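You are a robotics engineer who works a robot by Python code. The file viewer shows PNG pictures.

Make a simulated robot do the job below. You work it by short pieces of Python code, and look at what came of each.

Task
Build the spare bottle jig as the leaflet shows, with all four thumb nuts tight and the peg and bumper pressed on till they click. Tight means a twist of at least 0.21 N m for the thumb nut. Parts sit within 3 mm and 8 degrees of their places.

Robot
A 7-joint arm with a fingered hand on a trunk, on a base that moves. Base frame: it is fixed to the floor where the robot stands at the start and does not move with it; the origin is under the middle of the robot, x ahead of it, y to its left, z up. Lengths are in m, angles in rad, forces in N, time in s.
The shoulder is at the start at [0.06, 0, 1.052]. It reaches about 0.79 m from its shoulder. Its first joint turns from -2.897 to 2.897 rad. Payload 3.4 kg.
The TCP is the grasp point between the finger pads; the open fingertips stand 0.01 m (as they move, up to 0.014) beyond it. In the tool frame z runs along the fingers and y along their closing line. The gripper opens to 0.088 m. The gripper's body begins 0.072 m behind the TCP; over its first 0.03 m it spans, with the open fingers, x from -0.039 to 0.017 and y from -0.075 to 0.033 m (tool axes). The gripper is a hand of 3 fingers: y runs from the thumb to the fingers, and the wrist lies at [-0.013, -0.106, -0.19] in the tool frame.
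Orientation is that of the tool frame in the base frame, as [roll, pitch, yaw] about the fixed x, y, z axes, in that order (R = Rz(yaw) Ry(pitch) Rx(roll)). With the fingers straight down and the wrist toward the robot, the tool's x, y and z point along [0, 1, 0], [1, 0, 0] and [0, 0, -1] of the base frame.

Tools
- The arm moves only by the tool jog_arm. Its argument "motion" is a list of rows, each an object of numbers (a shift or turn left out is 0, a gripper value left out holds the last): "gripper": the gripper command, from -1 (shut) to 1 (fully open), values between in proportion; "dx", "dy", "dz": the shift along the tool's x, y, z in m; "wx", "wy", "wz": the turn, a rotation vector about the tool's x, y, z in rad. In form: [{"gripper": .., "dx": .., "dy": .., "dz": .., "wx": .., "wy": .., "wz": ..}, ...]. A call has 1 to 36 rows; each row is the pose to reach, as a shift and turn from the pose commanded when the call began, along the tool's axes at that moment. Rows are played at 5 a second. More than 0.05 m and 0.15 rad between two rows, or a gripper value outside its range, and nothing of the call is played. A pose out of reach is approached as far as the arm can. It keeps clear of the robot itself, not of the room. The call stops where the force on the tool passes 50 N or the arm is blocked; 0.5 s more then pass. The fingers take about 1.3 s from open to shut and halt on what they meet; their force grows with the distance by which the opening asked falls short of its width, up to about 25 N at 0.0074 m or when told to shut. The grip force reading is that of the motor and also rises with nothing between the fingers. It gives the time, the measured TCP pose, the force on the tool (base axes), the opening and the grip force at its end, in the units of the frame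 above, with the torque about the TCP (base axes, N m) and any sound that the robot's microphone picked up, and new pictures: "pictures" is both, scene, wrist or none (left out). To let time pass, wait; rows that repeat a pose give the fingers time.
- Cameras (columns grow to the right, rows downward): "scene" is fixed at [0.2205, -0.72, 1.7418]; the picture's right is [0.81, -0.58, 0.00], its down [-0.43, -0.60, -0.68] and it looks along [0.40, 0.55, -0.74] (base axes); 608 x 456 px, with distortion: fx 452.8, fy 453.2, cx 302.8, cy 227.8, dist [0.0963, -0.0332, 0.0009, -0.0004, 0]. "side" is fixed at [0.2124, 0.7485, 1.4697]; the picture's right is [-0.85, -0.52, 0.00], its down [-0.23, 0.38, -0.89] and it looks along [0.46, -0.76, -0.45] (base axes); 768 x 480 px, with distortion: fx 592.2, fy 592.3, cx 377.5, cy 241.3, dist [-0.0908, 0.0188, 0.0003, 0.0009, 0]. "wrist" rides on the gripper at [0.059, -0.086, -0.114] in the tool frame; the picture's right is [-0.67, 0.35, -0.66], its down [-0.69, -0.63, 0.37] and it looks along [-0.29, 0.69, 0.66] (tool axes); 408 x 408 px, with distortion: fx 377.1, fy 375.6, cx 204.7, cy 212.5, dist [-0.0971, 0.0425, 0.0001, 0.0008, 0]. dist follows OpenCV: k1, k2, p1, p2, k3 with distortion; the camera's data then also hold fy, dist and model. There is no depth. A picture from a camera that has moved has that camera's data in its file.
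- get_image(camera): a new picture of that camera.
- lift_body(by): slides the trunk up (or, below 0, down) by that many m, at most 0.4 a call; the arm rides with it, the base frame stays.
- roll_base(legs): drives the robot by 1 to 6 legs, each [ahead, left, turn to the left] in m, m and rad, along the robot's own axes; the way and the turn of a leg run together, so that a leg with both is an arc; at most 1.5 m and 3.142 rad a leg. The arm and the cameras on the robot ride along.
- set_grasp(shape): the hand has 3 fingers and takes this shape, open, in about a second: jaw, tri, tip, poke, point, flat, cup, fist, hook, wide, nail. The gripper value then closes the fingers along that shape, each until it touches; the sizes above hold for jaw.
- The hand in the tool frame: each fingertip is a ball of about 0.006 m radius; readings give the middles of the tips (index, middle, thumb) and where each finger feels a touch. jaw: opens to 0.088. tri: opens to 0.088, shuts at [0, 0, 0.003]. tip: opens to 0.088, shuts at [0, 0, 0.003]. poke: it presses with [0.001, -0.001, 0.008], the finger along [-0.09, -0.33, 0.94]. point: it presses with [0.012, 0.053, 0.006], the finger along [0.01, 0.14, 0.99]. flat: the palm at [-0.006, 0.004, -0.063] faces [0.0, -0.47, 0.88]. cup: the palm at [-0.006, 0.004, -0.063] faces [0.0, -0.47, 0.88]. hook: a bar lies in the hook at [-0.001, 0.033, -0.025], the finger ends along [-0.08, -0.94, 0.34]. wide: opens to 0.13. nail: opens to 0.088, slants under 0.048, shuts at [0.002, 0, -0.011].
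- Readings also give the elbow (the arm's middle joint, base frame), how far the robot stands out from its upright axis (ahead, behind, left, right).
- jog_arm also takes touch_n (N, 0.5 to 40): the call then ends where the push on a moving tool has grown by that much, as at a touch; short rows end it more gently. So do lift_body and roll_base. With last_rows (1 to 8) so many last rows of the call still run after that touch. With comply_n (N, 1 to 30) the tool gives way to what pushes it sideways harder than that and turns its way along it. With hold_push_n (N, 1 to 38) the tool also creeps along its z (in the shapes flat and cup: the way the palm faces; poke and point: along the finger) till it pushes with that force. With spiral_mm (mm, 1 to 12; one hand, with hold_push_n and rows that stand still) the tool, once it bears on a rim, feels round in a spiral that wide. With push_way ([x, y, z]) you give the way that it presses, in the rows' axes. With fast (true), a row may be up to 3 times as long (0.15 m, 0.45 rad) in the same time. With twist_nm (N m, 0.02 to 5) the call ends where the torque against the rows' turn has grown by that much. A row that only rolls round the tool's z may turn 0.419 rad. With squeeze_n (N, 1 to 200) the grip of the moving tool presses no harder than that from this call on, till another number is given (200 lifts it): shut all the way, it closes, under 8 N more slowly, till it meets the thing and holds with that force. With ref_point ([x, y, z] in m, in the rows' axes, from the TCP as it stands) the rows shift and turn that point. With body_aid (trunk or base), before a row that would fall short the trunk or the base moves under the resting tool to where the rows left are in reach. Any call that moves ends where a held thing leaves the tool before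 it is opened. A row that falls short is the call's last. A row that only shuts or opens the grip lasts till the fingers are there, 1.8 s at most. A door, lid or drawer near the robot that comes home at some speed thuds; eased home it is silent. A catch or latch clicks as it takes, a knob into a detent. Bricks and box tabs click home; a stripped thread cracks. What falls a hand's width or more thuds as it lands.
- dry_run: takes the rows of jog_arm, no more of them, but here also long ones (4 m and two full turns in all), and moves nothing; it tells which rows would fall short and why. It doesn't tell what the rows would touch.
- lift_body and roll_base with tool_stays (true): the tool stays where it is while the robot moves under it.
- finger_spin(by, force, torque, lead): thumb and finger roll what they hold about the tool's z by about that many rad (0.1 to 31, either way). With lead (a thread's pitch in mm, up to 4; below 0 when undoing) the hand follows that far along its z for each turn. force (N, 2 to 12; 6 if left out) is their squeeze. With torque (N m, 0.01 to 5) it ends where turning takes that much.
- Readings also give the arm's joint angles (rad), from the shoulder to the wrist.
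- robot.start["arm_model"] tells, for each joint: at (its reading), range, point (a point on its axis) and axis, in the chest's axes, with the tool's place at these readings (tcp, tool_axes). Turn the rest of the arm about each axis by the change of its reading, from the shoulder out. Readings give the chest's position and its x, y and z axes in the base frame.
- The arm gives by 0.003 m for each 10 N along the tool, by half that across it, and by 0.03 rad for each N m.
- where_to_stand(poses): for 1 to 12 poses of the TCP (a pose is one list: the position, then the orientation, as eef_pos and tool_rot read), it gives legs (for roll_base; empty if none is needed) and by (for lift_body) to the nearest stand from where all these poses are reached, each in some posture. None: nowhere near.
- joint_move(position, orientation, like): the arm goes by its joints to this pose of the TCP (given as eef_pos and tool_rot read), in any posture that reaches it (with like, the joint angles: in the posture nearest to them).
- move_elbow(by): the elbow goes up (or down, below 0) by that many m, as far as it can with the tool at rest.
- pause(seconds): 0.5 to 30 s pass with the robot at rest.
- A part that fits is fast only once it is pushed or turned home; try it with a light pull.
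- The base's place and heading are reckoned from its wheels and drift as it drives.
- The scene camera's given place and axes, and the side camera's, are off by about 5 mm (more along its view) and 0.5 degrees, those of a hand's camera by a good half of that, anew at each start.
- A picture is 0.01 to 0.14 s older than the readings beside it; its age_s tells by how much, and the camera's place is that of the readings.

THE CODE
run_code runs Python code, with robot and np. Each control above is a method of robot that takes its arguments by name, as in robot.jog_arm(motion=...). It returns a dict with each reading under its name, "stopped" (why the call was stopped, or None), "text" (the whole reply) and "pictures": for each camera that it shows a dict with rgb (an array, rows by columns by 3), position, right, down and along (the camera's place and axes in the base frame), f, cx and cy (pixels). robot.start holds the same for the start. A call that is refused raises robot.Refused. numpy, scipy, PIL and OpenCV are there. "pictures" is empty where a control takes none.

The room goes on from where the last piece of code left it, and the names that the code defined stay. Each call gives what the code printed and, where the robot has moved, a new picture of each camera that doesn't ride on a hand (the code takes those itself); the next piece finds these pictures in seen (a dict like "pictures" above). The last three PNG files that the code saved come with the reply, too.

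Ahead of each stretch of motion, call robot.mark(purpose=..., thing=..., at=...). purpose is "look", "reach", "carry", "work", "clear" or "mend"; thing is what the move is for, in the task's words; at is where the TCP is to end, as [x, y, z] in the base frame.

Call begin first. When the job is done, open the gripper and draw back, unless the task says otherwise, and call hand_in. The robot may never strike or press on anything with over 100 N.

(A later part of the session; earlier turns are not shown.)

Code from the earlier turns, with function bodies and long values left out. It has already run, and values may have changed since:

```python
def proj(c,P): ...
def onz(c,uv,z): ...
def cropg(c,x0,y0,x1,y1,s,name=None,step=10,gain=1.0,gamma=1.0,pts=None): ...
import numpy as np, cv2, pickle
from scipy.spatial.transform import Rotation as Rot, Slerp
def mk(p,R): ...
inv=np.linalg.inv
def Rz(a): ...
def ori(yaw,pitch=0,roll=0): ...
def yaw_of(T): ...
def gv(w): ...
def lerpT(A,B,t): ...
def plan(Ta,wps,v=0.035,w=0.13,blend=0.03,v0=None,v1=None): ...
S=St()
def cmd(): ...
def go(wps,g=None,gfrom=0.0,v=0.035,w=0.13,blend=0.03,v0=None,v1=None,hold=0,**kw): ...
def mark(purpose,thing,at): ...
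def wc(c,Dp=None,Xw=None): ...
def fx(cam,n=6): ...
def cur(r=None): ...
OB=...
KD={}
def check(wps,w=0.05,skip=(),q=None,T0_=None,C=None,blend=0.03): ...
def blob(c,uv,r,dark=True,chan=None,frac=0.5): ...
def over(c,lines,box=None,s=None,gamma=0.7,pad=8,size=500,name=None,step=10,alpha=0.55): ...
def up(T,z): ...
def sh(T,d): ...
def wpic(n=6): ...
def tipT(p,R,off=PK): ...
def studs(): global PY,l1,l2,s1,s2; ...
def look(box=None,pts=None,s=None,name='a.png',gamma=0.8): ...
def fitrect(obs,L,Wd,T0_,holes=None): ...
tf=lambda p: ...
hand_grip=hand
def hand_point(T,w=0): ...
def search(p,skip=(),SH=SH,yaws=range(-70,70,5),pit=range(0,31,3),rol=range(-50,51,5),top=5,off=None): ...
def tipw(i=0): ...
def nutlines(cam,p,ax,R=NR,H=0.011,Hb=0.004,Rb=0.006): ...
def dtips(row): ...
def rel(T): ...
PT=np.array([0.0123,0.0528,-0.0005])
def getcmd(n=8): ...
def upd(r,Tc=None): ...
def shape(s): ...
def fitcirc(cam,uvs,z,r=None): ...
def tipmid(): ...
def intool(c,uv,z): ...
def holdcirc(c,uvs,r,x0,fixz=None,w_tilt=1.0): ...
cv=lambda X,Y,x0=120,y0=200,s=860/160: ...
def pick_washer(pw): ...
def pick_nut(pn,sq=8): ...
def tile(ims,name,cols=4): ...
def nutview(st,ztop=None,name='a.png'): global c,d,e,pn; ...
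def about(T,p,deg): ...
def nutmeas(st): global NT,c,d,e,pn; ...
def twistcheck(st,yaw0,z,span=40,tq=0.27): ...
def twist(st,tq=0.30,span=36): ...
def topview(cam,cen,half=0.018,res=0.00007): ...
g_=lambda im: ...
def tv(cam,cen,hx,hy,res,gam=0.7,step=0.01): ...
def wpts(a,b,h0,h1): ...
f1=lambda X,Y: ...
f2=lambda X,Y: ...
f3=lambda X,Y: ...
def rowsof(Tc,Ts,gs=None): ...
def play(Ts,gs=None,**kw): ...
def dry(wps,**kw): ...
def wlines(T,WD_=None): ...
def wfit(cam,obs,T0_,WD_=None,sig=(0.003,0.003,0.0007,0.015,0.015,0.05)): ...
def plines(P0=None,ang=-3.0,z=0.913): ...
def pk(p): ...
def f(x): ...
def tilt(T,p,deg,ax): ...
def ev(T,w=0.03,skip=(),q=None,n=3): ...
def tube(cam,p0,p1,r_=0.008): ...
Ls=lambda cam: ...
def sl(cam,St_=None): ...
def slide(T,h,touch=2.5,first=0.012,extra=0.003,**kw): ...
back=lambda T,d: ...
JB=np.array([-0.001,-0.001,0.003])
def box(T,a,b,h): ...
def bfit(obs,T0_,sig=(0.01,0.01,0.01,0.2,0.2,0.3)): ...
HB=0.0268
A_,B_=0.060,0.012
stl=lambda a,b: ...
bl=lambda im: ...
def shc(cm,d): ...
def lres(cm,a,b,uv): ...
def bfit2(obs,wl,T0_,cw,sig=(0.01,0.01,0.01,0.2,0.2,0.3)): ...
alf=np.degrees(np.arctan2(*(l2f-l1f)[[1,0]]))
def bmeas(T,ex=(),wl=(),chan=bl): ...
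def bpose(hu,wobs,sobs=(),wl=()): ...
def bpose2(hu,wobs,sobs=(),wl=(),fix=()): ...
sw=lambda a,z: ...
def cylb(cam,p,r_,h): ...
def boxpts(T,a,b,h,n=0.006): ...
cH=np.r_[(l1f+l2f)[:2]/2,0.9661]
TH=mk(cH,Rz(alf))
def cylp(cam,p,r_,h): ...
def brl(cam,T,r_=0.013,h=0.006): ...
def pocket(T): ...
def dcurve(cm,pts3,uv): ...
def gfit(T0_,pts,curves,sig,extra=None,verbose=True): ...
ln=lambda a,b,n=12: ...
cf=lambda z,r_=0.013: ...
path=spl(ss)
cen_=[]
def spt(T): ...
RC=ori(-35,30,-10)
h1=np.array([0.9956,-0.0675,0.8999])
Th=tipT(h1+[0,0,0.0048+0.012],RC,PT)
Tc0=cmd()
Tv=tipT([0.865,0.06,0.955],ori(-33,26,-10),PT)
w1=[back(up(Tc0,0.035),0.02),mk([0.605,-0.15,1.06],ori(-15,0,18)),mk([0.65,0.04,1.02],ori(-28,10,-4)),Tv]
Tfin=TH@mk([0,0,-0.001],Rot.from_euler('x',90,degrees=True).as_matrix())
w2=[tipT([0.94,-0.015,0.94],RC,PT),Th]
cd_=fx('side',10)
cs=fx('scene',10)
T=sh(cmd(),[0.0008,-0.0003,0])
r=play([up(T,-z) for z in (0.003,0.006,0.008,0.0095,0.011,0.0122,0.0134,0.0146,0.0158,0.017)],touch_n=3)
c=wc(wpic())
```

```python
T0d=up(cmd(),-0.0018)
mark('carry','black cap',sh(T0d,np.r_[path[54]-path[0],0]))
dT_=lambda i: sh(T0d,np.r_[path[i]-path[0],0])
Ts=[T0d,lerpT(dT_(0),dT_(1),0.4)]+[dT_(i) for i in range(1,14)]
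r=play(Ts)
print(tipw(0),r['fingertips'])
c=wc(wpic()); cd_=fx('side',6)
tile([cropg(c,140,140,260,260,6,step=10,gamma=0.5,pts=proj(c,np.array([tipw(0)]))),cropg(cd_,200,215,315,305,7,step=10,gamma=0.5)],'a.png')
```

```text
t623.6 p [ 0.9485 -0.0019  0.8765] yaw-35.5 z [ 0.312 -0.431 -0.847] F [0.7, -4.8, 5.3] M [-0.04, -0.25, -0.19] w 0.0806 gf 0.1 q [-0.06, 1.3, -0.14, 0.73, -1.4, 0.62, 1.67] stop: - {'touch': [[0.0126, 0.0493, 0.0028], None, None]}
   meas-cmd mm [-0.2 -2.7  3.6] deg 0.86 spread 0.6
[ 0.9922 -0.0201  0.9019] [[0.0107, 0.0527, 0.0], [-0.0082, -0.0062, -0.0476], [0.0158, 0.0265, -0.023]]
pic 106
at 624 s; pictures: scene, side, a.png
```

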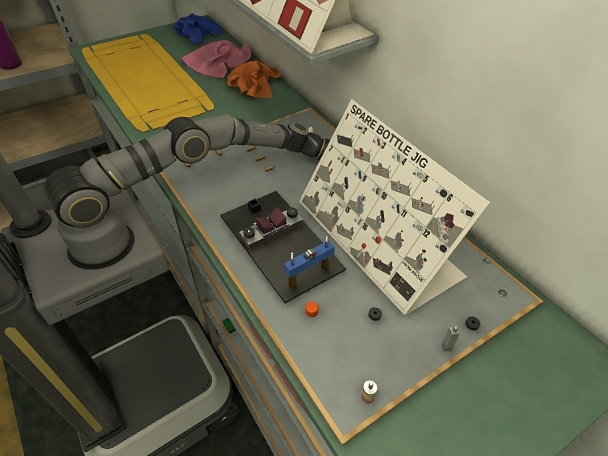

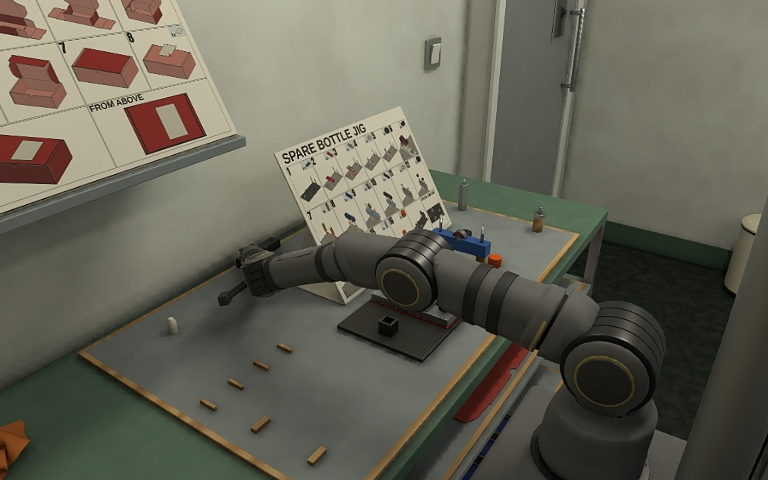

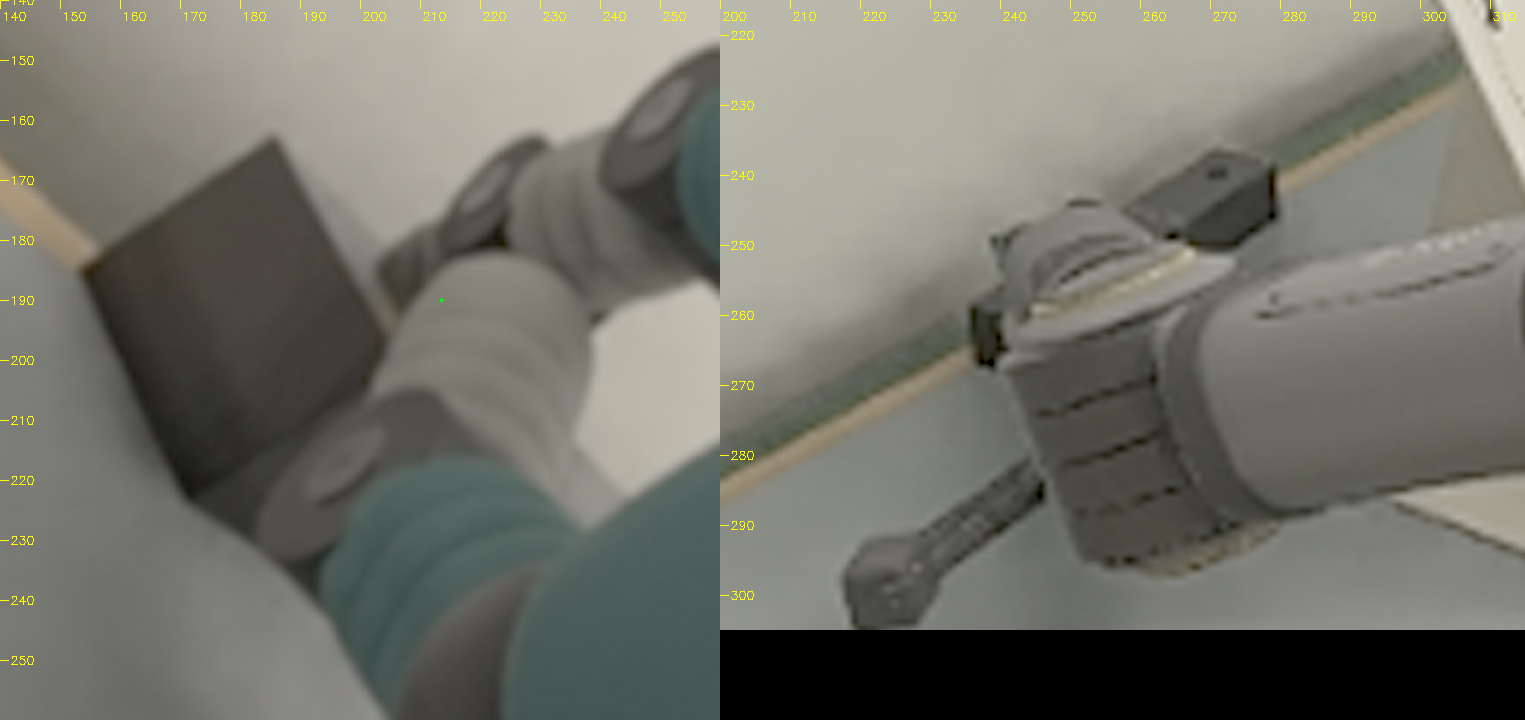

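```python
r=play([up(dT_(i),0.0004) for i in range(14,36)])
print(tipw(0),r['fingertips'])
c=wc(wpic()); cd_=fx('side',6)
tile([cropg(c,140,140,260,260,6,step=10,gamma=0.5,pts=proj(c,np.array([tipw(0)]))),cropg(cd_,170,225,305,335,6,step=10,gamma=0.5)],'a.png')
```

```text
t628.3 p [0.9196 0.0815 0.8766] yaw-35.3 z [ 0.313 -0.43  -0.847] F [2.4, -5.1, 5.9] M [-0.01, -0.17, -0.11] w 0.0 gf 0.1 q [-0.26, 1.15, -0.19, 1.03, -1.45, 0.71, 1.88] stop: - {'touch': [[0.0122, 0.0515, 0.0007], None, None]}
   meas-cmd mm [ 0.9 -1.5  3.3] deg 0.82 spread 0.6
[0.9644 0.0637 0.9022] [[0.0116, 0.0533, 0.0], [-0.0082, -0.0062, -0.0476], [0.0158, 0.0265, -0.023]]
pic 107
at 628 s; pictures: scene, side, a.png
```

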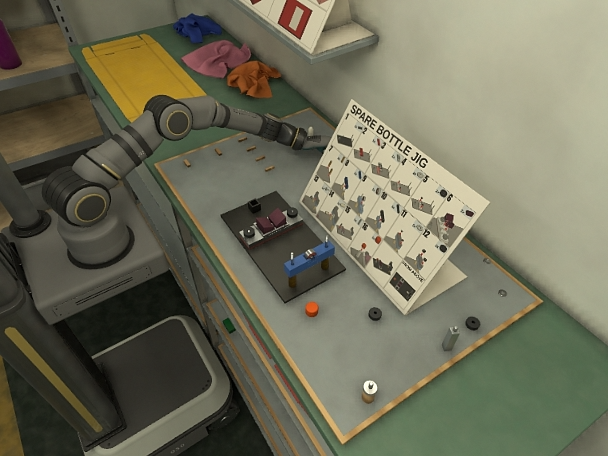

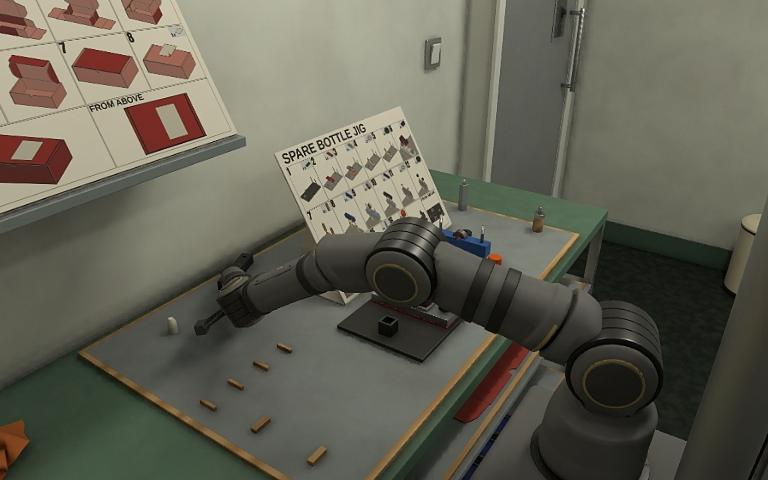

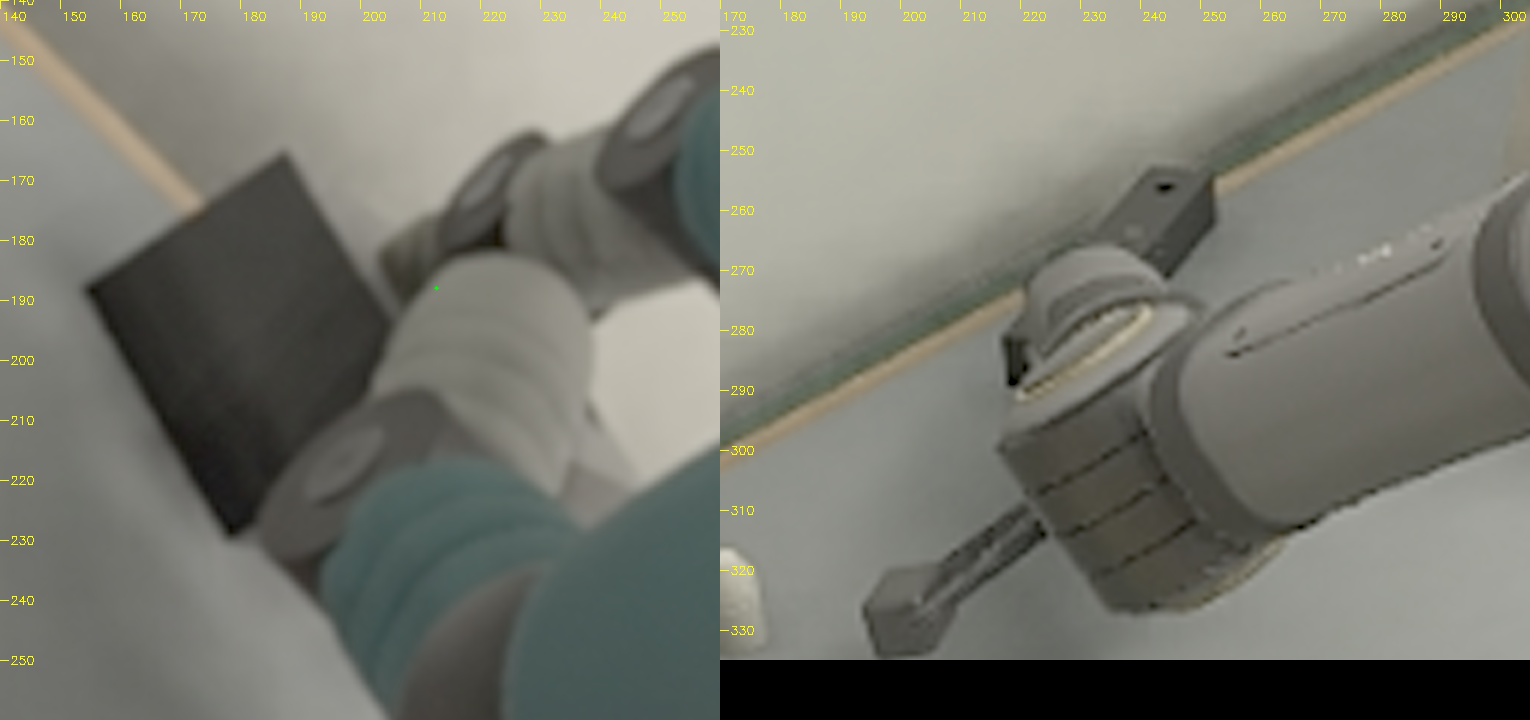

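```python
h2=onz(cd_,(244.0,256.2),0.8999).ravel(); tp=tipw(0); print(h2,np.linalg.norm((h2-tp)[:2]),np.degrees(np.arctan2(*(tp-h2)[[1,0]])),cen_[34])
hand=hand_grip
for i in (48,53,58,62):
    x,y,hd=cen_[i][:3]
    for ro in (-10,-18,-26):
        print(i,round(x,3),round(y,3),round(hd),ro,ev(tipT([x,y,0.892],ori(hd-90,0,ro),JB),w=0.04,skip=('cap',),n=3))
hand=hand_point
```

```text
[ 0.9949 -0.0207  0.8999] 0.08973979516958086 109.83072880561909 [  0.9757   0.0234 106.3646   0.9926  -0.0342]
48 0.949 0.069 121 -10 e0.0308 L0.605 q[0.25, 1.51, 1.32, 0.2, -1.0, 0.97, -0.8] [(-0.007, 'leaf', 'wrist'), (0.02, 'table', 'finger'), (0.063, 'wall', 'finger')]
48 0.949 0.069 121 -18 e0.0141 L0.587 q[0.14, 1.53, 1.31, 0.04, -1.07, 0.92, -0.86] [(0.012, 'leaf', 'wrist'), (0.023, 'table', 'finger'), (0.053, 'wall', 'finger')]
48 0.949 0.069 121 -26 e0.0000 L0.571 q[0.3, 1.37, 0.93, 0.51, -0.96, 0.69, -0.61] [(0.029, 'table', 'finger'), (0.033, 'leaf', 'wrist'), (0.042, 'wall', 'finger')]
53 0.936 0.084 127 -10 e0.0229 L0.596 q[0.33, 1.5, 1.41, 0.34, -1.07, 0.99, -0.83] [(-0.002, 'leaf', 'wrist'), (0.023, 'table', 'finger'), (0.072, 'wall', 'finger')]
53 0.936 0.084 127 -18 e0.0001 L0.576 q[0.03, 1.42, -0.62, 0.24, -2.14, -0.91, 2.04] [(0.015, 'leaf', 'wrist'), (0.03, 'table', 'finger'), (0.055, 'wall', 'finger')]
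53 0.936 0.084 127 -26 e0.0000 L0.558 q[-0.16, 1.2, -0.62, 0.75, -2.05, -0.65, 1.74] [(0.029, 'table', 'finger'), (0.036, 'leaf', 'wrist'), (0.058, 'wall', 'finger')]
58 0.922 0.097 132 -10 e0.0123 L0.586 q[0.09, 1.46, -0.58, 0.13, -2.09, -1.09, 2.02] [(0.004, 'leaf', 'wrist'), (0.028, 'table', 'finger'), (0.072, 'peg', 'finger')]
58 0.922 0.097 132 -18 e0.0000 L0.565 q[-0.06, 1.22, -0.52, 0.64, -2.1, -0.84, 1.75] [(0.02, 'leaf', 'wrist'), (0.03, 'table', 'finger'), (0.07, 'shelf', 'wrist')]
58 0.922 0.097 132 -26 e0.0000 L0.545 q[-0.09, 1.07, -0.36, 0.9, -2.21, -0.58, 1.6] [(0.029, 'table', 'finger'), (0.041, 'leaf', 'wrist'), (0.071, 'peg', 'finger')]
62 0.91 0.107 136 -10 e0.0008 L0.577 q[0.07, 1.4, -0.47, 0.24, -2.16, -1.08, 1.91] [(0.004, 'leaf', 'wrist'), (0.032, 'table', 'finger'), (0.066, 'peg', 'finger')]
62 0.91 0.107 136 -18 e0.0000 L0.555 q[-0.0, 1.11, -0.26, 0.78, -2.3, -0.76, 1.67] [(0.026, 'leaf', 'wrist'), (0.03, 'table', 'finger'), (0.063, 'peg', 'finger')]
62 0.91 0.107 136 -26 e0.0000 L0.534 q[0.08, 0.99, 0.01, 1.01, -2.54, -0.49, 1.63] [(0.029, 'table', 'finger'), (0.046, 'leaf', 'wrist'), (0.06, 'peg', 'finger')]
at 628 s; pictures: none, as the robot has not moved
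```

```python
p=path[35].copy(); pp=[]; u=(h2-tp)[:2]; u/=np.linalg.norm(u)
for k in range(26):
    hd=np.radians(122+3*min(1,k/6)); st_=0.004 if k<24 else 0.0025
    pn_=p+st_*np.array([np.cos(hd),np.sin(hd)]); tail=p+u*0.06; u=tail-pn_; u/=np.linalg.norm(u); p=pn_; pp.append(p.copy())
cc=p+u*0.045; hd=np.degrees(np.arctan2(-u[1],-u[0])); print(p,cc,hd)
Ts=[up(sh(T0d,np.r_[q_-path[0],0]),0.0005) for q_ in pp]
check([Ts[-1]],0,skip=('cap',))
hand=hand_grip
for ro in(-14,-18,-22): print(ro,ev(tipT([cc[0]+0.001,cc[1]-0.002,0.892],ori(hd-90,0,ro),JB),w=0.04,skip=('cap',),n=3))
hand=hand_point
r=play(Ts)
print(tipw(0))
Tc0=cmd()
mark('clear','black cap',up(Tc0,0.04))
r=go([sh(Tc0,[0.001,-0.0015,0.008]),sh(Tc0,[0.004,-0.008,0.045])],v=0.015,v0=0.005,blend=0.005)
c=wc(wpic()); cd_=fx('side',8); cs=fx('scene',8)
OB.pop('cap',None)
TC=mk([cc[0],cc[1],0.8995],Rz(hd)); HC=0.0208
L=box(TC,A_,B_,HC)
tile([over(c,L,size=530,alpha=0.4,gamma=0.5),over(cs,L,size=530,alpha=0.4,gamma=0.5),over(cd_,L,size=530,alpha=0.4,gamma=0.5)],'a.png')
```

```text
[0.9057 0.1497] [0.9295 0.1115] 121.86250594059776
rows 6 ikerr 0.0000 q [-0.47  0.99 -0.18  1.34 -1.48  0.85  2.06] [(0.008, 'table', 'mDIP', 0), (0.024, 'rests', 'cam', 5), (0.053, 'peg', 'thIP', 4), (0.066, 'wall', 'iDIP', 0)]
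-14 e0.0000 L0.573 q[0.29, 1.4, 1.09, 0.45, -0.92, 0.85, -0.63] [(0.031, 'table', 'finger'), (0.039, 'leaf', 'wrist'), (0.058, 'wall', 'finger')]
-18 e0.0000 L0.565 q[0.34, 1.33, 1.0, 0.64, -0.95, 0.74, -0.52] [(0.03, 'table', 'finger'), (0.051, 'leaf', 'wrist'), (0.059, 'wall', 'finger')]
-22 e0.0000 L0.557 q[0.35, 1.26, 0.91, 0.76, -0.98, 0.65, -0.44] [(0.03, 'table', 'finger'), (0.061, 'wall', 'finger'), (0.062, 'leaf', 'wrist')]
t634.0 p [0.8615 0.165  0.8766] yaw-35.3 z [ 0.311 -0.431 -0.847] F [2.5, -4.6, 6.2] M [-0.01, -0.22, -0.13] w 0.0804 gf 0.1 q [-0.47, 0.99, -0.2, 1.33, -1.47, 0.85, 2.06] stop: - {'touch': [[0.0112, 0.0498, 0.0008], None, None]}
   meas-cmd mm [ 0.1 -1.1  3.2] deg 0.73 spread 0.7
[0.9051 0.1475 0.9013]
t636.3 p [0.8643 0.1586 0.919 ] yaw-34.9 z [ 0.306 -0.427 -0.851] F [0.4, 0.1, 0.1] M [-0.02, 0.01, 0.02] w 0.0804 gf 0.0 q [-0.45, 0.88, -0.19, 1.36, -1.43, 0.84, 1.95] stop: - {}
   meas-cmd mm [-1.1  0.5  0.6] deg 0.22 spread 0.6
pic 108
at 636 s; pictures: scene, side, a.png
```

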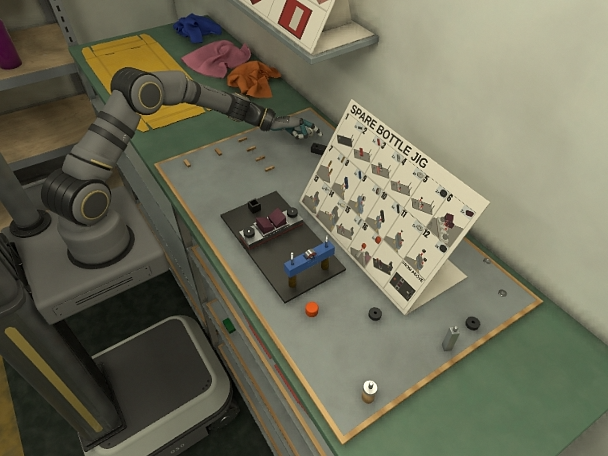

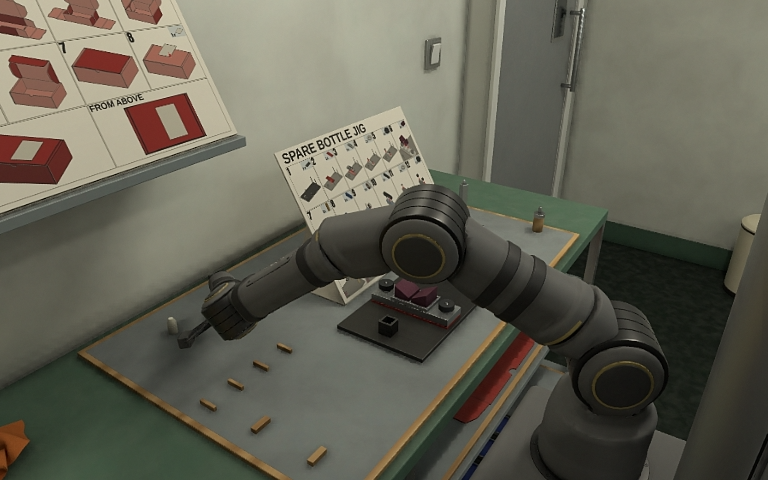

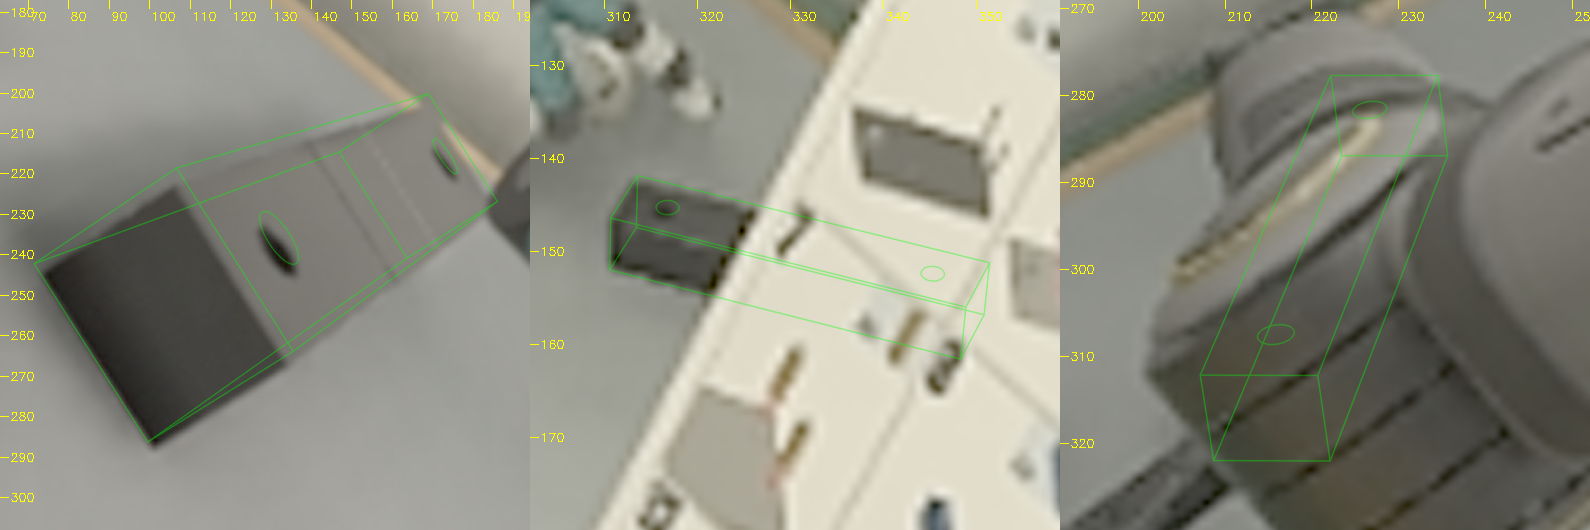

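```python
HC=0.0202
TC=gfit(mk([cc[0],cc[1],0.899],Rz(hd)),[(c,(0.045,0,0),(131.7,239.3),0.6),(c,(-0.045,0,0),(173.3,217.3),0.6),(c,(A_,-B_,0),(106.7,222.5),0.8),(c,(A_,B_,0),(134,266.5),0.8),(c,(A_,B_,-HC),(100.8,288),0.8),(c,(A_,-B_,-HC),(73,244.5),0.8),(cs,(A_,B_,-HC),(310.8,151.8),0.6)],[],(0.004,0.004,0.0007,0.002,0.002,0.05))
hd=np.degrees(np.arctan2(TC[1,0],TC[0,0])); print(TC[:3,3],hd)
RCp=-20
TgC=tipT(TC[:3,3]-[0,0,0.0072],ori(hd-90,0,RCp),JB)
wps=[mk([0.895,0.135,0.945],ori(0,14,-16)),up(TgC,0.036)]
q=check(wps,0); hand=hand_grip; check([TgC],0.088,q=q,T0_=wps[-1]); dry(wps+[TgC])
mark('reach','black cap',TgC)
r=go(wps,v0=0.01,v1=0.01)
r=shape('jaw')
c=wc(wpic()); cd_=fx('side',8)
L=box(TC,A_,B_,HC)
tile([over(c,L,box=(0,170,238,408),size=900,alpha=0.3,gamma=0.5),over(cd_,L,size=600,alpha=0.4,gamma=0.5)],'a.png')
```

```text
res [ 0.3 -1.  -0.6  0.6 -0.2 -0.9  1.6  0.5 -0.3  0.6 -0.5  0.1 -0.4  1.  -0.2  0.3 -0.8 -0.1  0.5 -0. ] x [-0.0007  0.0013 -0.0006 -0.0001  0.001  -0.0007]
[0.9287 0.1103 0.8984] 121.8213847625152
rows 12 ikerr 0.0000 q [ 0.32  1.2   0.85  0.7  -0.8   0.73 -0.53] [(0.032, 'shelf', 'wrist', 11), (0.053, 'table', 'iDIP', 11), (0.062, 'peg', 'thIP', 0), (0.062, 'wall', 'iDIP', 11)]
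rows 3 ikerr 0.0000 q [ 0.33  1.25  0.82  0.74 -0.81  0.65 -0.5 ] [(0.029, 'table', 'finger', 2), (0.043, 'shelf', 'wrist', 0), (0.05, 'wall', 'finger', 0), (0.058, 'leaf', 'wrist', 2)]
every row is in reach
fingertips at the last pose, as now bent (base frame): [[0.968, 0.147, 0.889], [0.92, 0.115, 0.941], [0.94, 0.143, 0.909]]
t639.2 p [0.9278 0.1121 0.9297] yaw31.8 z [ 0.181 -0.292 -0.939] F [0.8, 0.4, -0.3] M [-0.02, 0.01, -0.03] w 0.0804 gf 0.0 q [0.32, 1.2, 0.84, 0.69, -0.79, 0.73, -0.53] stop: - {}
   meas-cmd mm [-0.7 -0.4 -0. ] deg 0.08 spread 0.7
t640.1 p [0.9279 0.1127 0.9294] yaw31.8 z [ 0.182 -0.292 -0.939] F [-0.2, 1.0, 0.0] M [-0.03, -0.02, 0.02] w 0.0808 gf 0.1 q [0.32, 1.2, 0.84, 0.69, -0.79, 0.73, -0.53] stop: - {}
   meas-cmd mm [-0.6  0.2 -0.3] deg 0.12 spread 1.8
pic 109
at 640 s; pictures: scene, side, a.png
```

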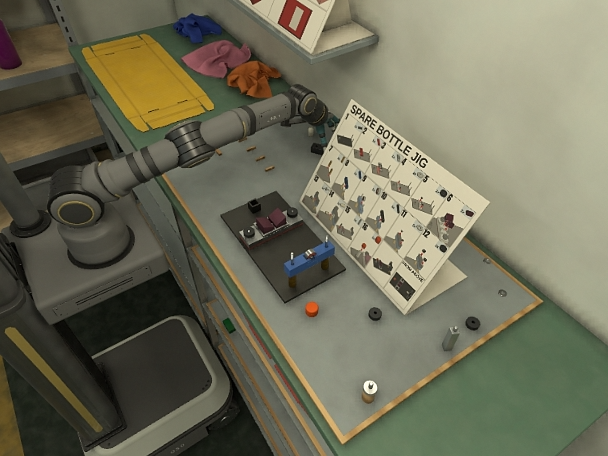

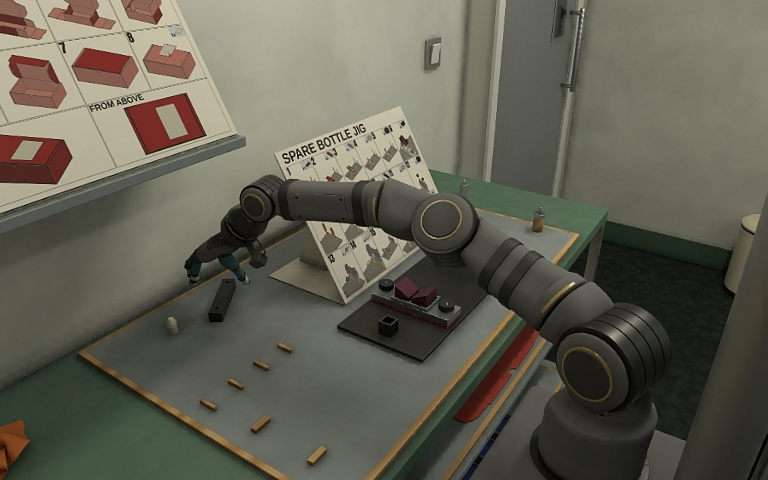

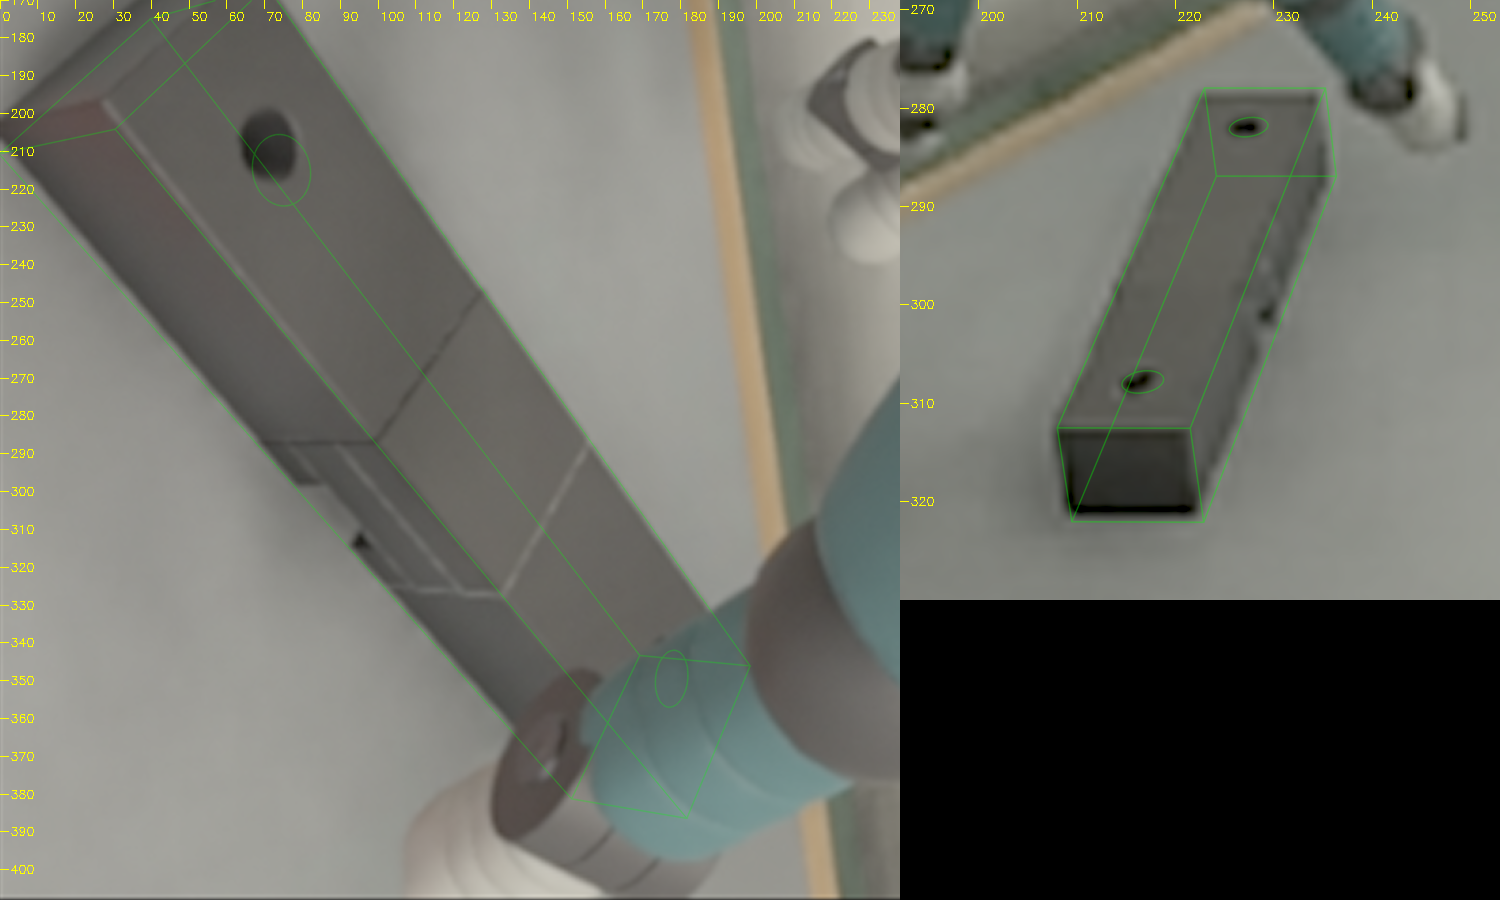

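```python
hw=blob(c,(71.2,208.3),12)[0]
pts=[(c,(0.045,0,0),hw,0.4),(c,(A_,B_,0),(27.3,196.2),0.8),(c,(0.0135,B_,0),(99,286.7),0.6),(c,(-0.0135,B_,0),(132.7,327.5),0.6),(c,(0.0135,-B_,0),(127.3,246.8),0.6),(c,(-0.0135,-B_,0),(155.8,287),0.6),(c,(0.0135,B_,-HC),(68.5,286.7),0.8)]
TCw=gfit(TC,pts,[],(0.006,0.006,0.004,0.004,0.004,0.05)); print(TCw[:3,3],TC[:3,3],np.degrees(np.arctan2(TCw[1,0],TCw[0,0])))
TCw2=gfit(TC,pts,[],(0.006,0.006,0.0005,0.004,0.004,0.05)); print(TCw2[:3,3])
print(onz(cd_,(216.1,307.9),0.8988),onz(cd_,(227.0,281.9),0.8988))
print(S.r['eef_pos'],cur()[:3,3],cmd()[:3,3],S.D[:3,3])
```

```text
res [ 1.4  0.2 -0.7  0.6 -0.2  0.2 -0.4  0.3  0.2 -0.9  0.1 -0.6 -1.7  0.2  0.4 -0.1 -0.1  0.1  0.7 -0.1] x [ 0.0026 -0.0006 -0.0003  0.0004  0.0027 -0.0066]
[0.9279 0.1127 0.8981] [0.9287 0.1103 0.8984] 121.44182041625756
res [ 1.3  0.1 -0.8  0.5 -0.2  0.3 -0.3  0.4  0.2 -0.9  0.2 -0.6 -1.7  0.2  0.4 -0.1 -0.3  0.1  0.6 -0.1] x [ 0.0026 -0.0005 -0.0001  0.0004  0.0024 -0.0062]
[0.9278 0.1127 0.8983]
[0.905  0.1497 0.8988] [0.9526 0.0729 0.8988]
[0.9289, 0.1107, 0.9282] [0.9279 0.1127 0.9294] [0.9286 0.1124 0.9297] [-0.001  -0.0023  0.    ]
at 640 s; pictures: none, as the robot has not moved
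```

```python
TC=mk([0.9279,0.1125,0.8983],Rz(121.5))
JC=np.array([-0.001,-0.002,0.003])
TgC=sh(tipT(TC[:3,3]-[0,0,0.0072],ori(31.5,0,RCp),JC),[0.0005,0,-0.0003])
r=go([TgC],g=gv(0.040),v=0.011,v0=0.006,v1=0.003); print(r['fingertips'])
c=wc(wpic())
over(c,box(TC,A_,B_,HC),box=(40,110,260,330),size=1000,alpha=0.25,gamma=0.5,name='a.png')
```

```text
t642.0 p [0.9277 0.1159 0.8926] yaw31.8 z [ 0.181 -0.292 -0.939] F [0.9, 1.3, -0.4] M [-0.01, 0.03, -0.02] w 0.039 gf 0.0 q [0.32, 1.24, 0.81, 0.74, -0.8, 0.65, -0.5] stop: - {}
   meas-cmd mm [-1.4  0.7 -0.7] deg 0.32 spread 0.6
[[0.0051, 0.0251, 0.0034], [-0.009, 0.0266, 0.0028], [-0.0005, -0.0262, 0.003]]
pic 110
at 642 s; pictures: scene, side, a.png
```

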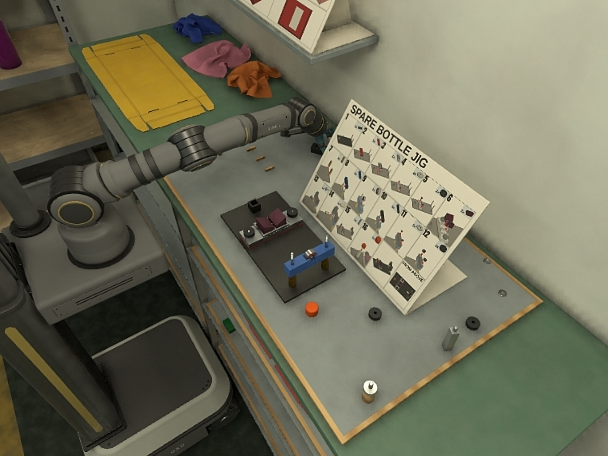

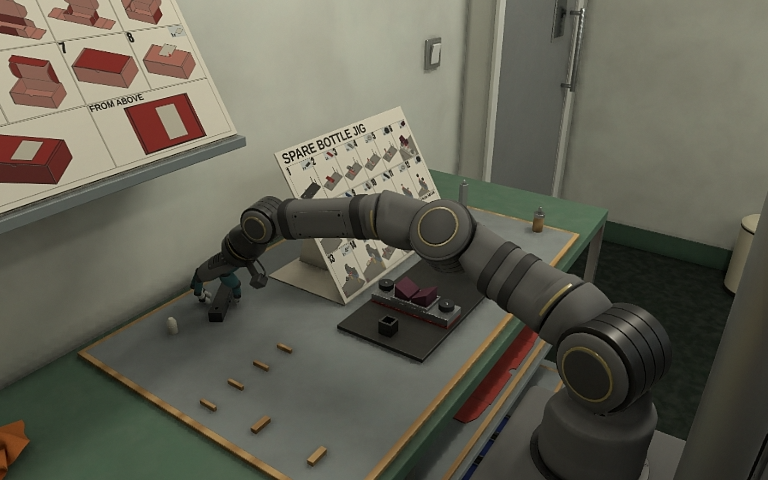

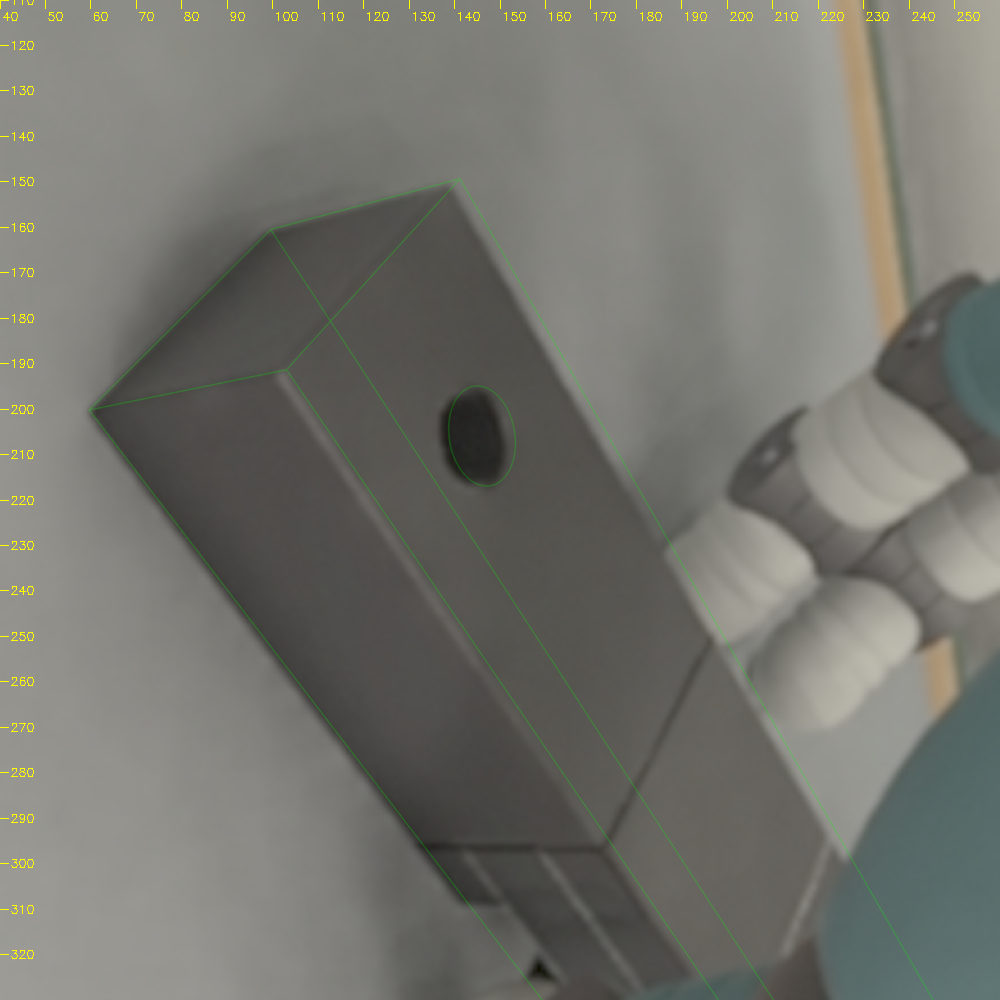

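```python
HC=0.0195
hw=blob(c,(144,206),13)[0]
pts=[(c,(0.045,0,0),hw,0.4),(c,(A_,B_,0),(101,191.7),0.7),(c,(A_,-B_,0),(140,150),0.8),(c,(0.0135,B_,0),(173.3,296.5),0.6),(c,(0.0135,-B_,0),(197,250.7),0.6),(c,(-0.0135,-B_,0),(223.3,295.3),0.6),(c,(0.0135,B_,-HC),(131.5,296),0.8),(c,(A_,B_,-HC),(59.5,200),0.8)]
TCw=gfit(TC,pts,[],(0.004,0.004,0.001,0.004,0.004,0.03))
for p in([0.005,0.012,0.003],[-0.009,0.012,0.003],[0,-0.019,0.002]): print((inv(TCw)@cur()@np.r_[p,1])[:3]*1000)
```

```text
res [ 1.5  0.2  0.1 -0.2 -0.4 -0.2 -1.7  0.9  0.2 -1.2 -0.3 -0.4 -0.2  0.6 -0.3  0.3  0.   0.2 -0.2  0.1  0.8 -0.2] x [ 0.0001  0.0007 -0.0002  0.0002  0.0032 -0.0062]
[  6.7475 -14.2516  -9.9868]
[ -6.4154 -14.4021  -5.2208]
[ 2.0272 16.697  -7.3588]
at 642 s; pictures: none, as the robot has not moved
```

```python
T=sh(cmd(),-0.0012*TCw[:3,0]+[0,0,0.0003])
r=play([T,T,T],[None,gv(0.032),-1],squeeze_n=10); print(r['fingertips'])
Ct=inv(cur())@TCw
mark('carry','black cap',np.r_[cH[:2],0.980])
r=go([sh(cmd(),[-0.004,0.002,0.022])],v=0.014,v0=0.005); print(r['fingertips'])
c=wc(wpic()); cd_=fx('side',8)
L=box(cur()@Ct,A_,B_,HC)
tile([over(c,L,box=(40,110,260,330),size=1000,alpha=0.25,gamma=0.5),over(cd_,L,size=580,alpha=0.3,gamma=0.5)],'a.png')
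```

```text
t644.5 p [0.9283 0.1142 0.893 ] yaw31.8 z [ 0.182 -0.293 -0.939] F [-0.3, -0.2, -0.4] M [0.0, 0.01, 0.0] w 0.0199 gf 9.7 q [0.32, 1.25, 0.81, 0.73, -0.8, 0.65, -0.51] stop: - {'mean force': [0.13, -0.09, 0.03], 'touch': [[0.0048, 0.0096, 0.0035], [-0.009, 0.0102, 0.0024], [0.0003, -0.0146, 0.0014]]}
   meas-cmd mm [-1.4  0.1 -0.6] deg 0.36 spread 0.6
[[0.0052, 0.0139, 0.0023], [-0.009, 0.0157, 0.0028], [0.0003, -0.018, 0.0019]]
t645.6 p [0.924  0.1166 0.9149] yaw31.8 z [ 0.181 -0.293 -0.939] F [0.1, 0.2, -0.4] M [0.02, 0.03, 0.02] w 0.0197 gf 9.6 q [0.33, 1.19, 0.81, 0.77, -0.79, 0.67, -0.49] stop: - {'touch': [[0.0051, 0.0098, 0.0041], [-0.0088, 0.0101, 0.0032], [0.0012, -0.0139, 0.002]]}
   meas-cmd mm [-1.7  0.5 -0.6] deg 0.31 spread 0.6
[[0.0052, 0.0139, 0.0023], [-0.009, 0.0157, 0.0028], [0.0003, -0.018, 0.0019]]
pic 111
at 646 s; pictures: scene, side, a.png
```

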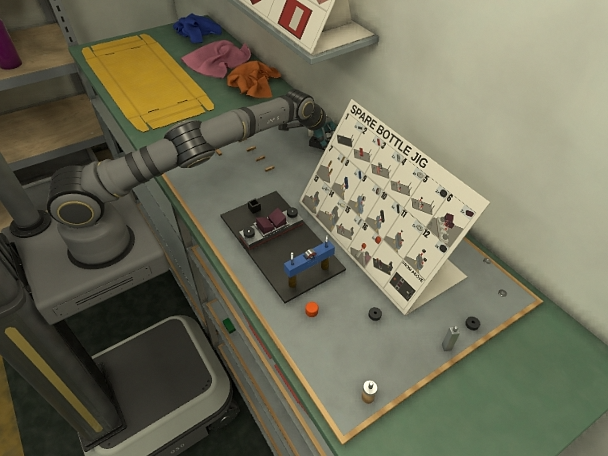

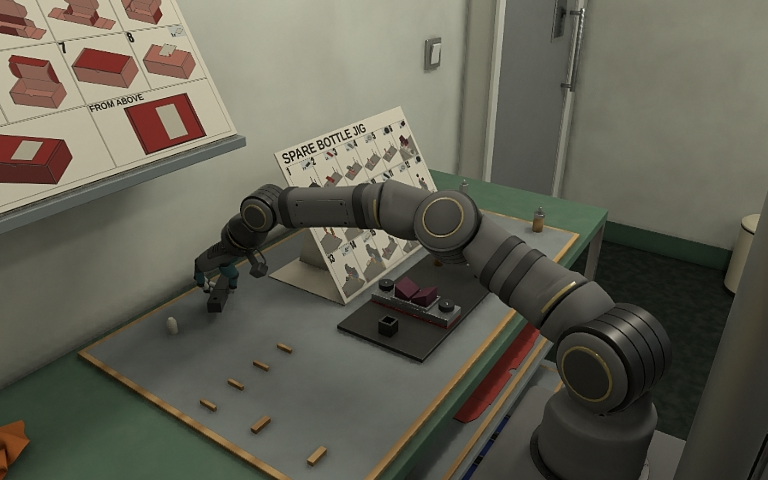

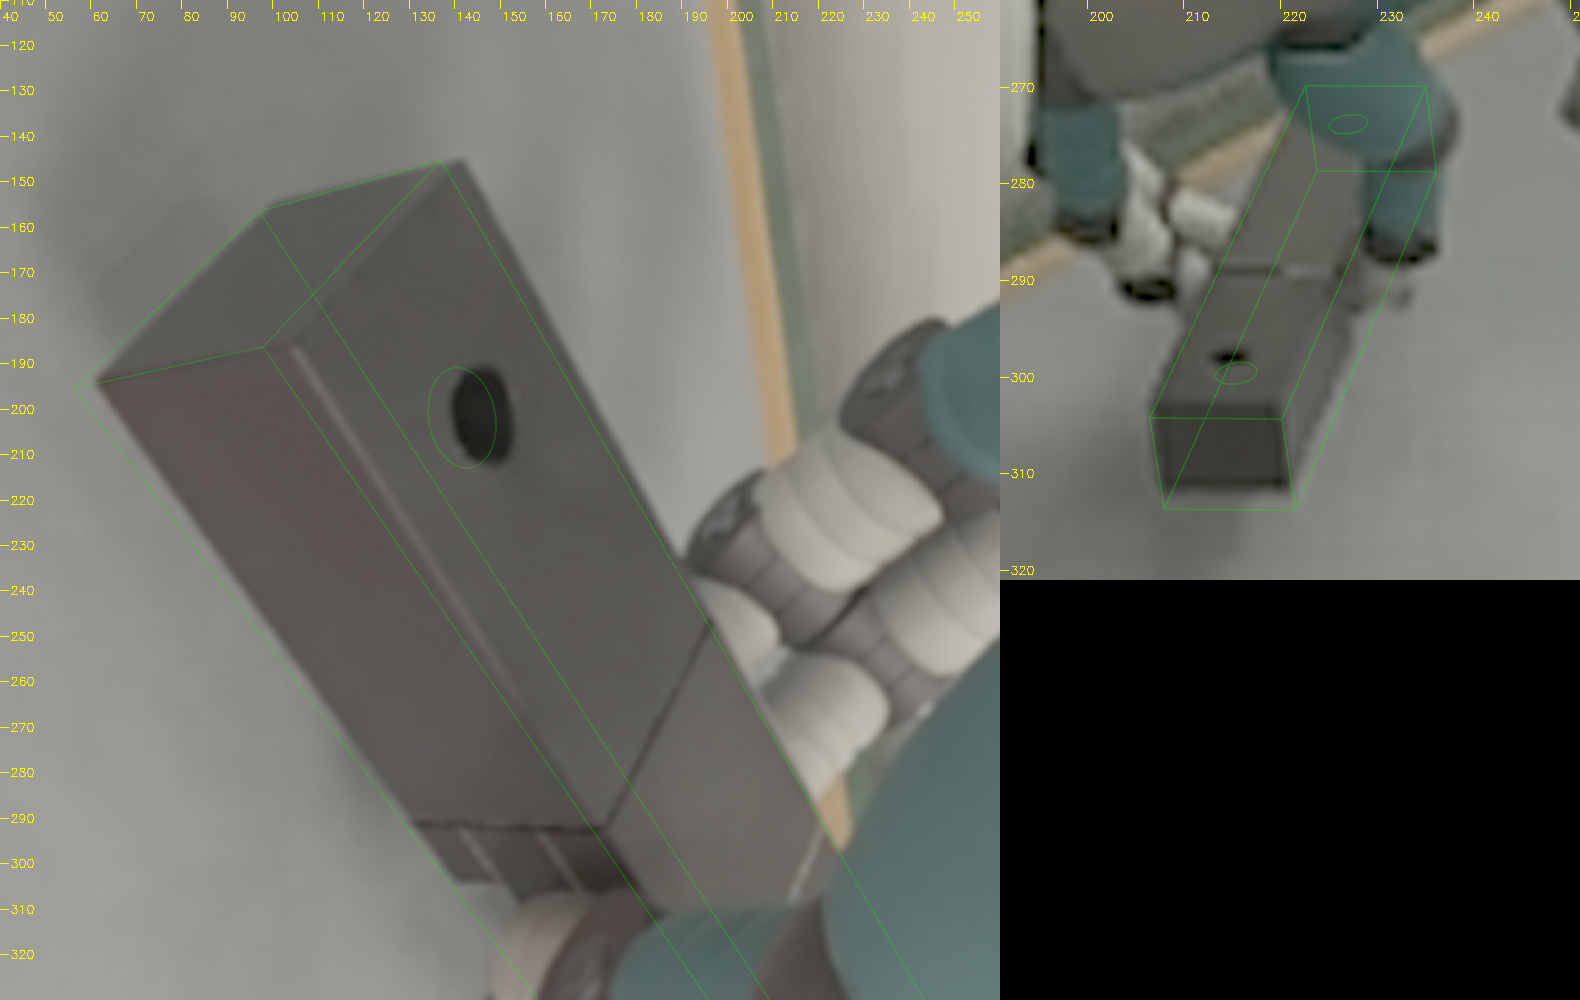

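```python
def cpts(cm,hole,k): 
    P_={'tb':(A_,B_,0),'tf':(A_,-B_,0),'bb':(A_,B_,-HC),'mb':(0.0135,B_,0),'mf':(0.0135,-B_,0),'nf':(-0.0135,-B_,0),'mbb':(0.0135,B_,-HC),'bf':(A_,-B_,-HC)}
    return [(cm,(0.045,0,0),blob(cm,hole,13)[0],0.4)]+[(cm,P_[n],uv,0.7) for n,uv in k.items()]
TCw=gfit(cur()@Ct,cpts(c,(146.3,201.5),dict(tb=(104,185.8),tf=(142.3,145),bb=(60.5,194),mb=(173.3,292.2),mf=(197,246.5),mbb=(130.5,291))),[],(0.002,0.002,0.001,0.03,0.06,0.06))
Ct=inv(cur())@TCw; print(TCw[:3,2])
TCp=mk(np.r_[cH[:2],0.9996+HC],Rz(alf)); Tp=TCp@inv(Ct); print(Tp[:3,3],yaw_of(Tp))
wps=[mk([0.85,0.13,0.945],ori(22,0,RCp)),mk([0.70,0.11,1.0],ori(-30,0,RCp)),mk([0.615,-0.04,1.04],ori(-80,0,RCp)),up(Tp,0.02),up(Tp,0.007)]
q=check(wps,0.024); check([up(Tp,-0.035)],0.024,q=q,T0_=wps[-1],skip=('housing',)); dry(wps)
Ts=plan(cmd(),wps); print(min(KD['leaf'][1].query((T@Ct@np.array([[x,0,-0.01,1] for x in(-0.06,0,0.06)]).T).T[:,:3])[0].min() for T in Ts))
r=go(wps,v=0.03,w=0.11,v0=0.01,v1=0.005,blend=0.02); print(r['fingertips'])
c=wc(wpic()); cs=fx('scene',10); cd_=fx('side',10)
L=box(cur()@Ct,A_,B_,HC)
tile([over(c,L,box=(30,110,260,340),size=900,alpha=0.25,gamma=0.5),np.vstack([over(cs,L,box=(275,215,345,260),s=10,alpha=0.25,gamma=0.5),over(cd_,L,box=(428,190,498,235),s=10,alpha=0.25,gamma=0.5)])],'a.png')
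```

```text
res [ 0.4  0.1 -0.1 -0.1 -0.3 -0.4  0.4  0.1 -1.2  0.3 -0.  -0.8  0.5  0.8 -0.3 -0.4  0.1  0.1 -0.4  0. ] x [-0.0006 -0.0008  0.0001  0.004  -0.0222  0.0013]
[ 0.0137 -0.0143  0.9998]
[ 0.6051 -0.2181  1.0139] -92.43501110641138
rows 24 ikerr 0.0000 q [ 0.51  0.61 -0.02  1.21 -0.75  1.33  1.11] [(0.047, 'shelf', 'wrist', 0), (0.048, 'l2', 'thumb', 23), (0.056, 'table', 'finger', 0), (0.064, 'l1', 'thumb', 23)]
rows 3 ikerr 0.0000 q [ 0.5   0.65 -0.03  1.29 -0.76  1.24  1.19] [(0.026, 'l2', 'knuckle', 2), (0.049, 'l1', 'thumb', 2), (0.062, 'prop', 'cam', 2), (0.07, 'leaf', 'cam', 2)]
every row is in reach
fingertips at the last pose, as now bent (base frame): [[0.608, -0.233, 1.016], [0.595, -0.233, 1.021], [0.605, -0.2, 1.019]]
0.0615049305140834
t652.0 p [ 0.6056 -0.2184  1.0202] yaw-92.3 z [-0.367  0.01  -0.93 ] F [0.2, -0.5, -1.6] M [0.0, 0.01, 0.0] w 0.0203 gf 10.2 q [0.52, 0.62, 0.01, 1.2, -0.77, 1.34, 1.11] stop: - {'touch': [[0.0055, 0.0106, 0.003], [-0.0078, 0.0104, 0.0031], [0.0006, -0.0138, 0.0024]]}
   meas-cmd mm [ 0.5 -0.3 -0.7] deg 0.35 spread 0.7
[[0.0052, 0.0139, 0.0023], [-0.0087, 0.0137, 0.0031], [0.0012, -0.0189, 0.0014]]
pic 112
at 652 s; pictures: scene, side, a.png
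```

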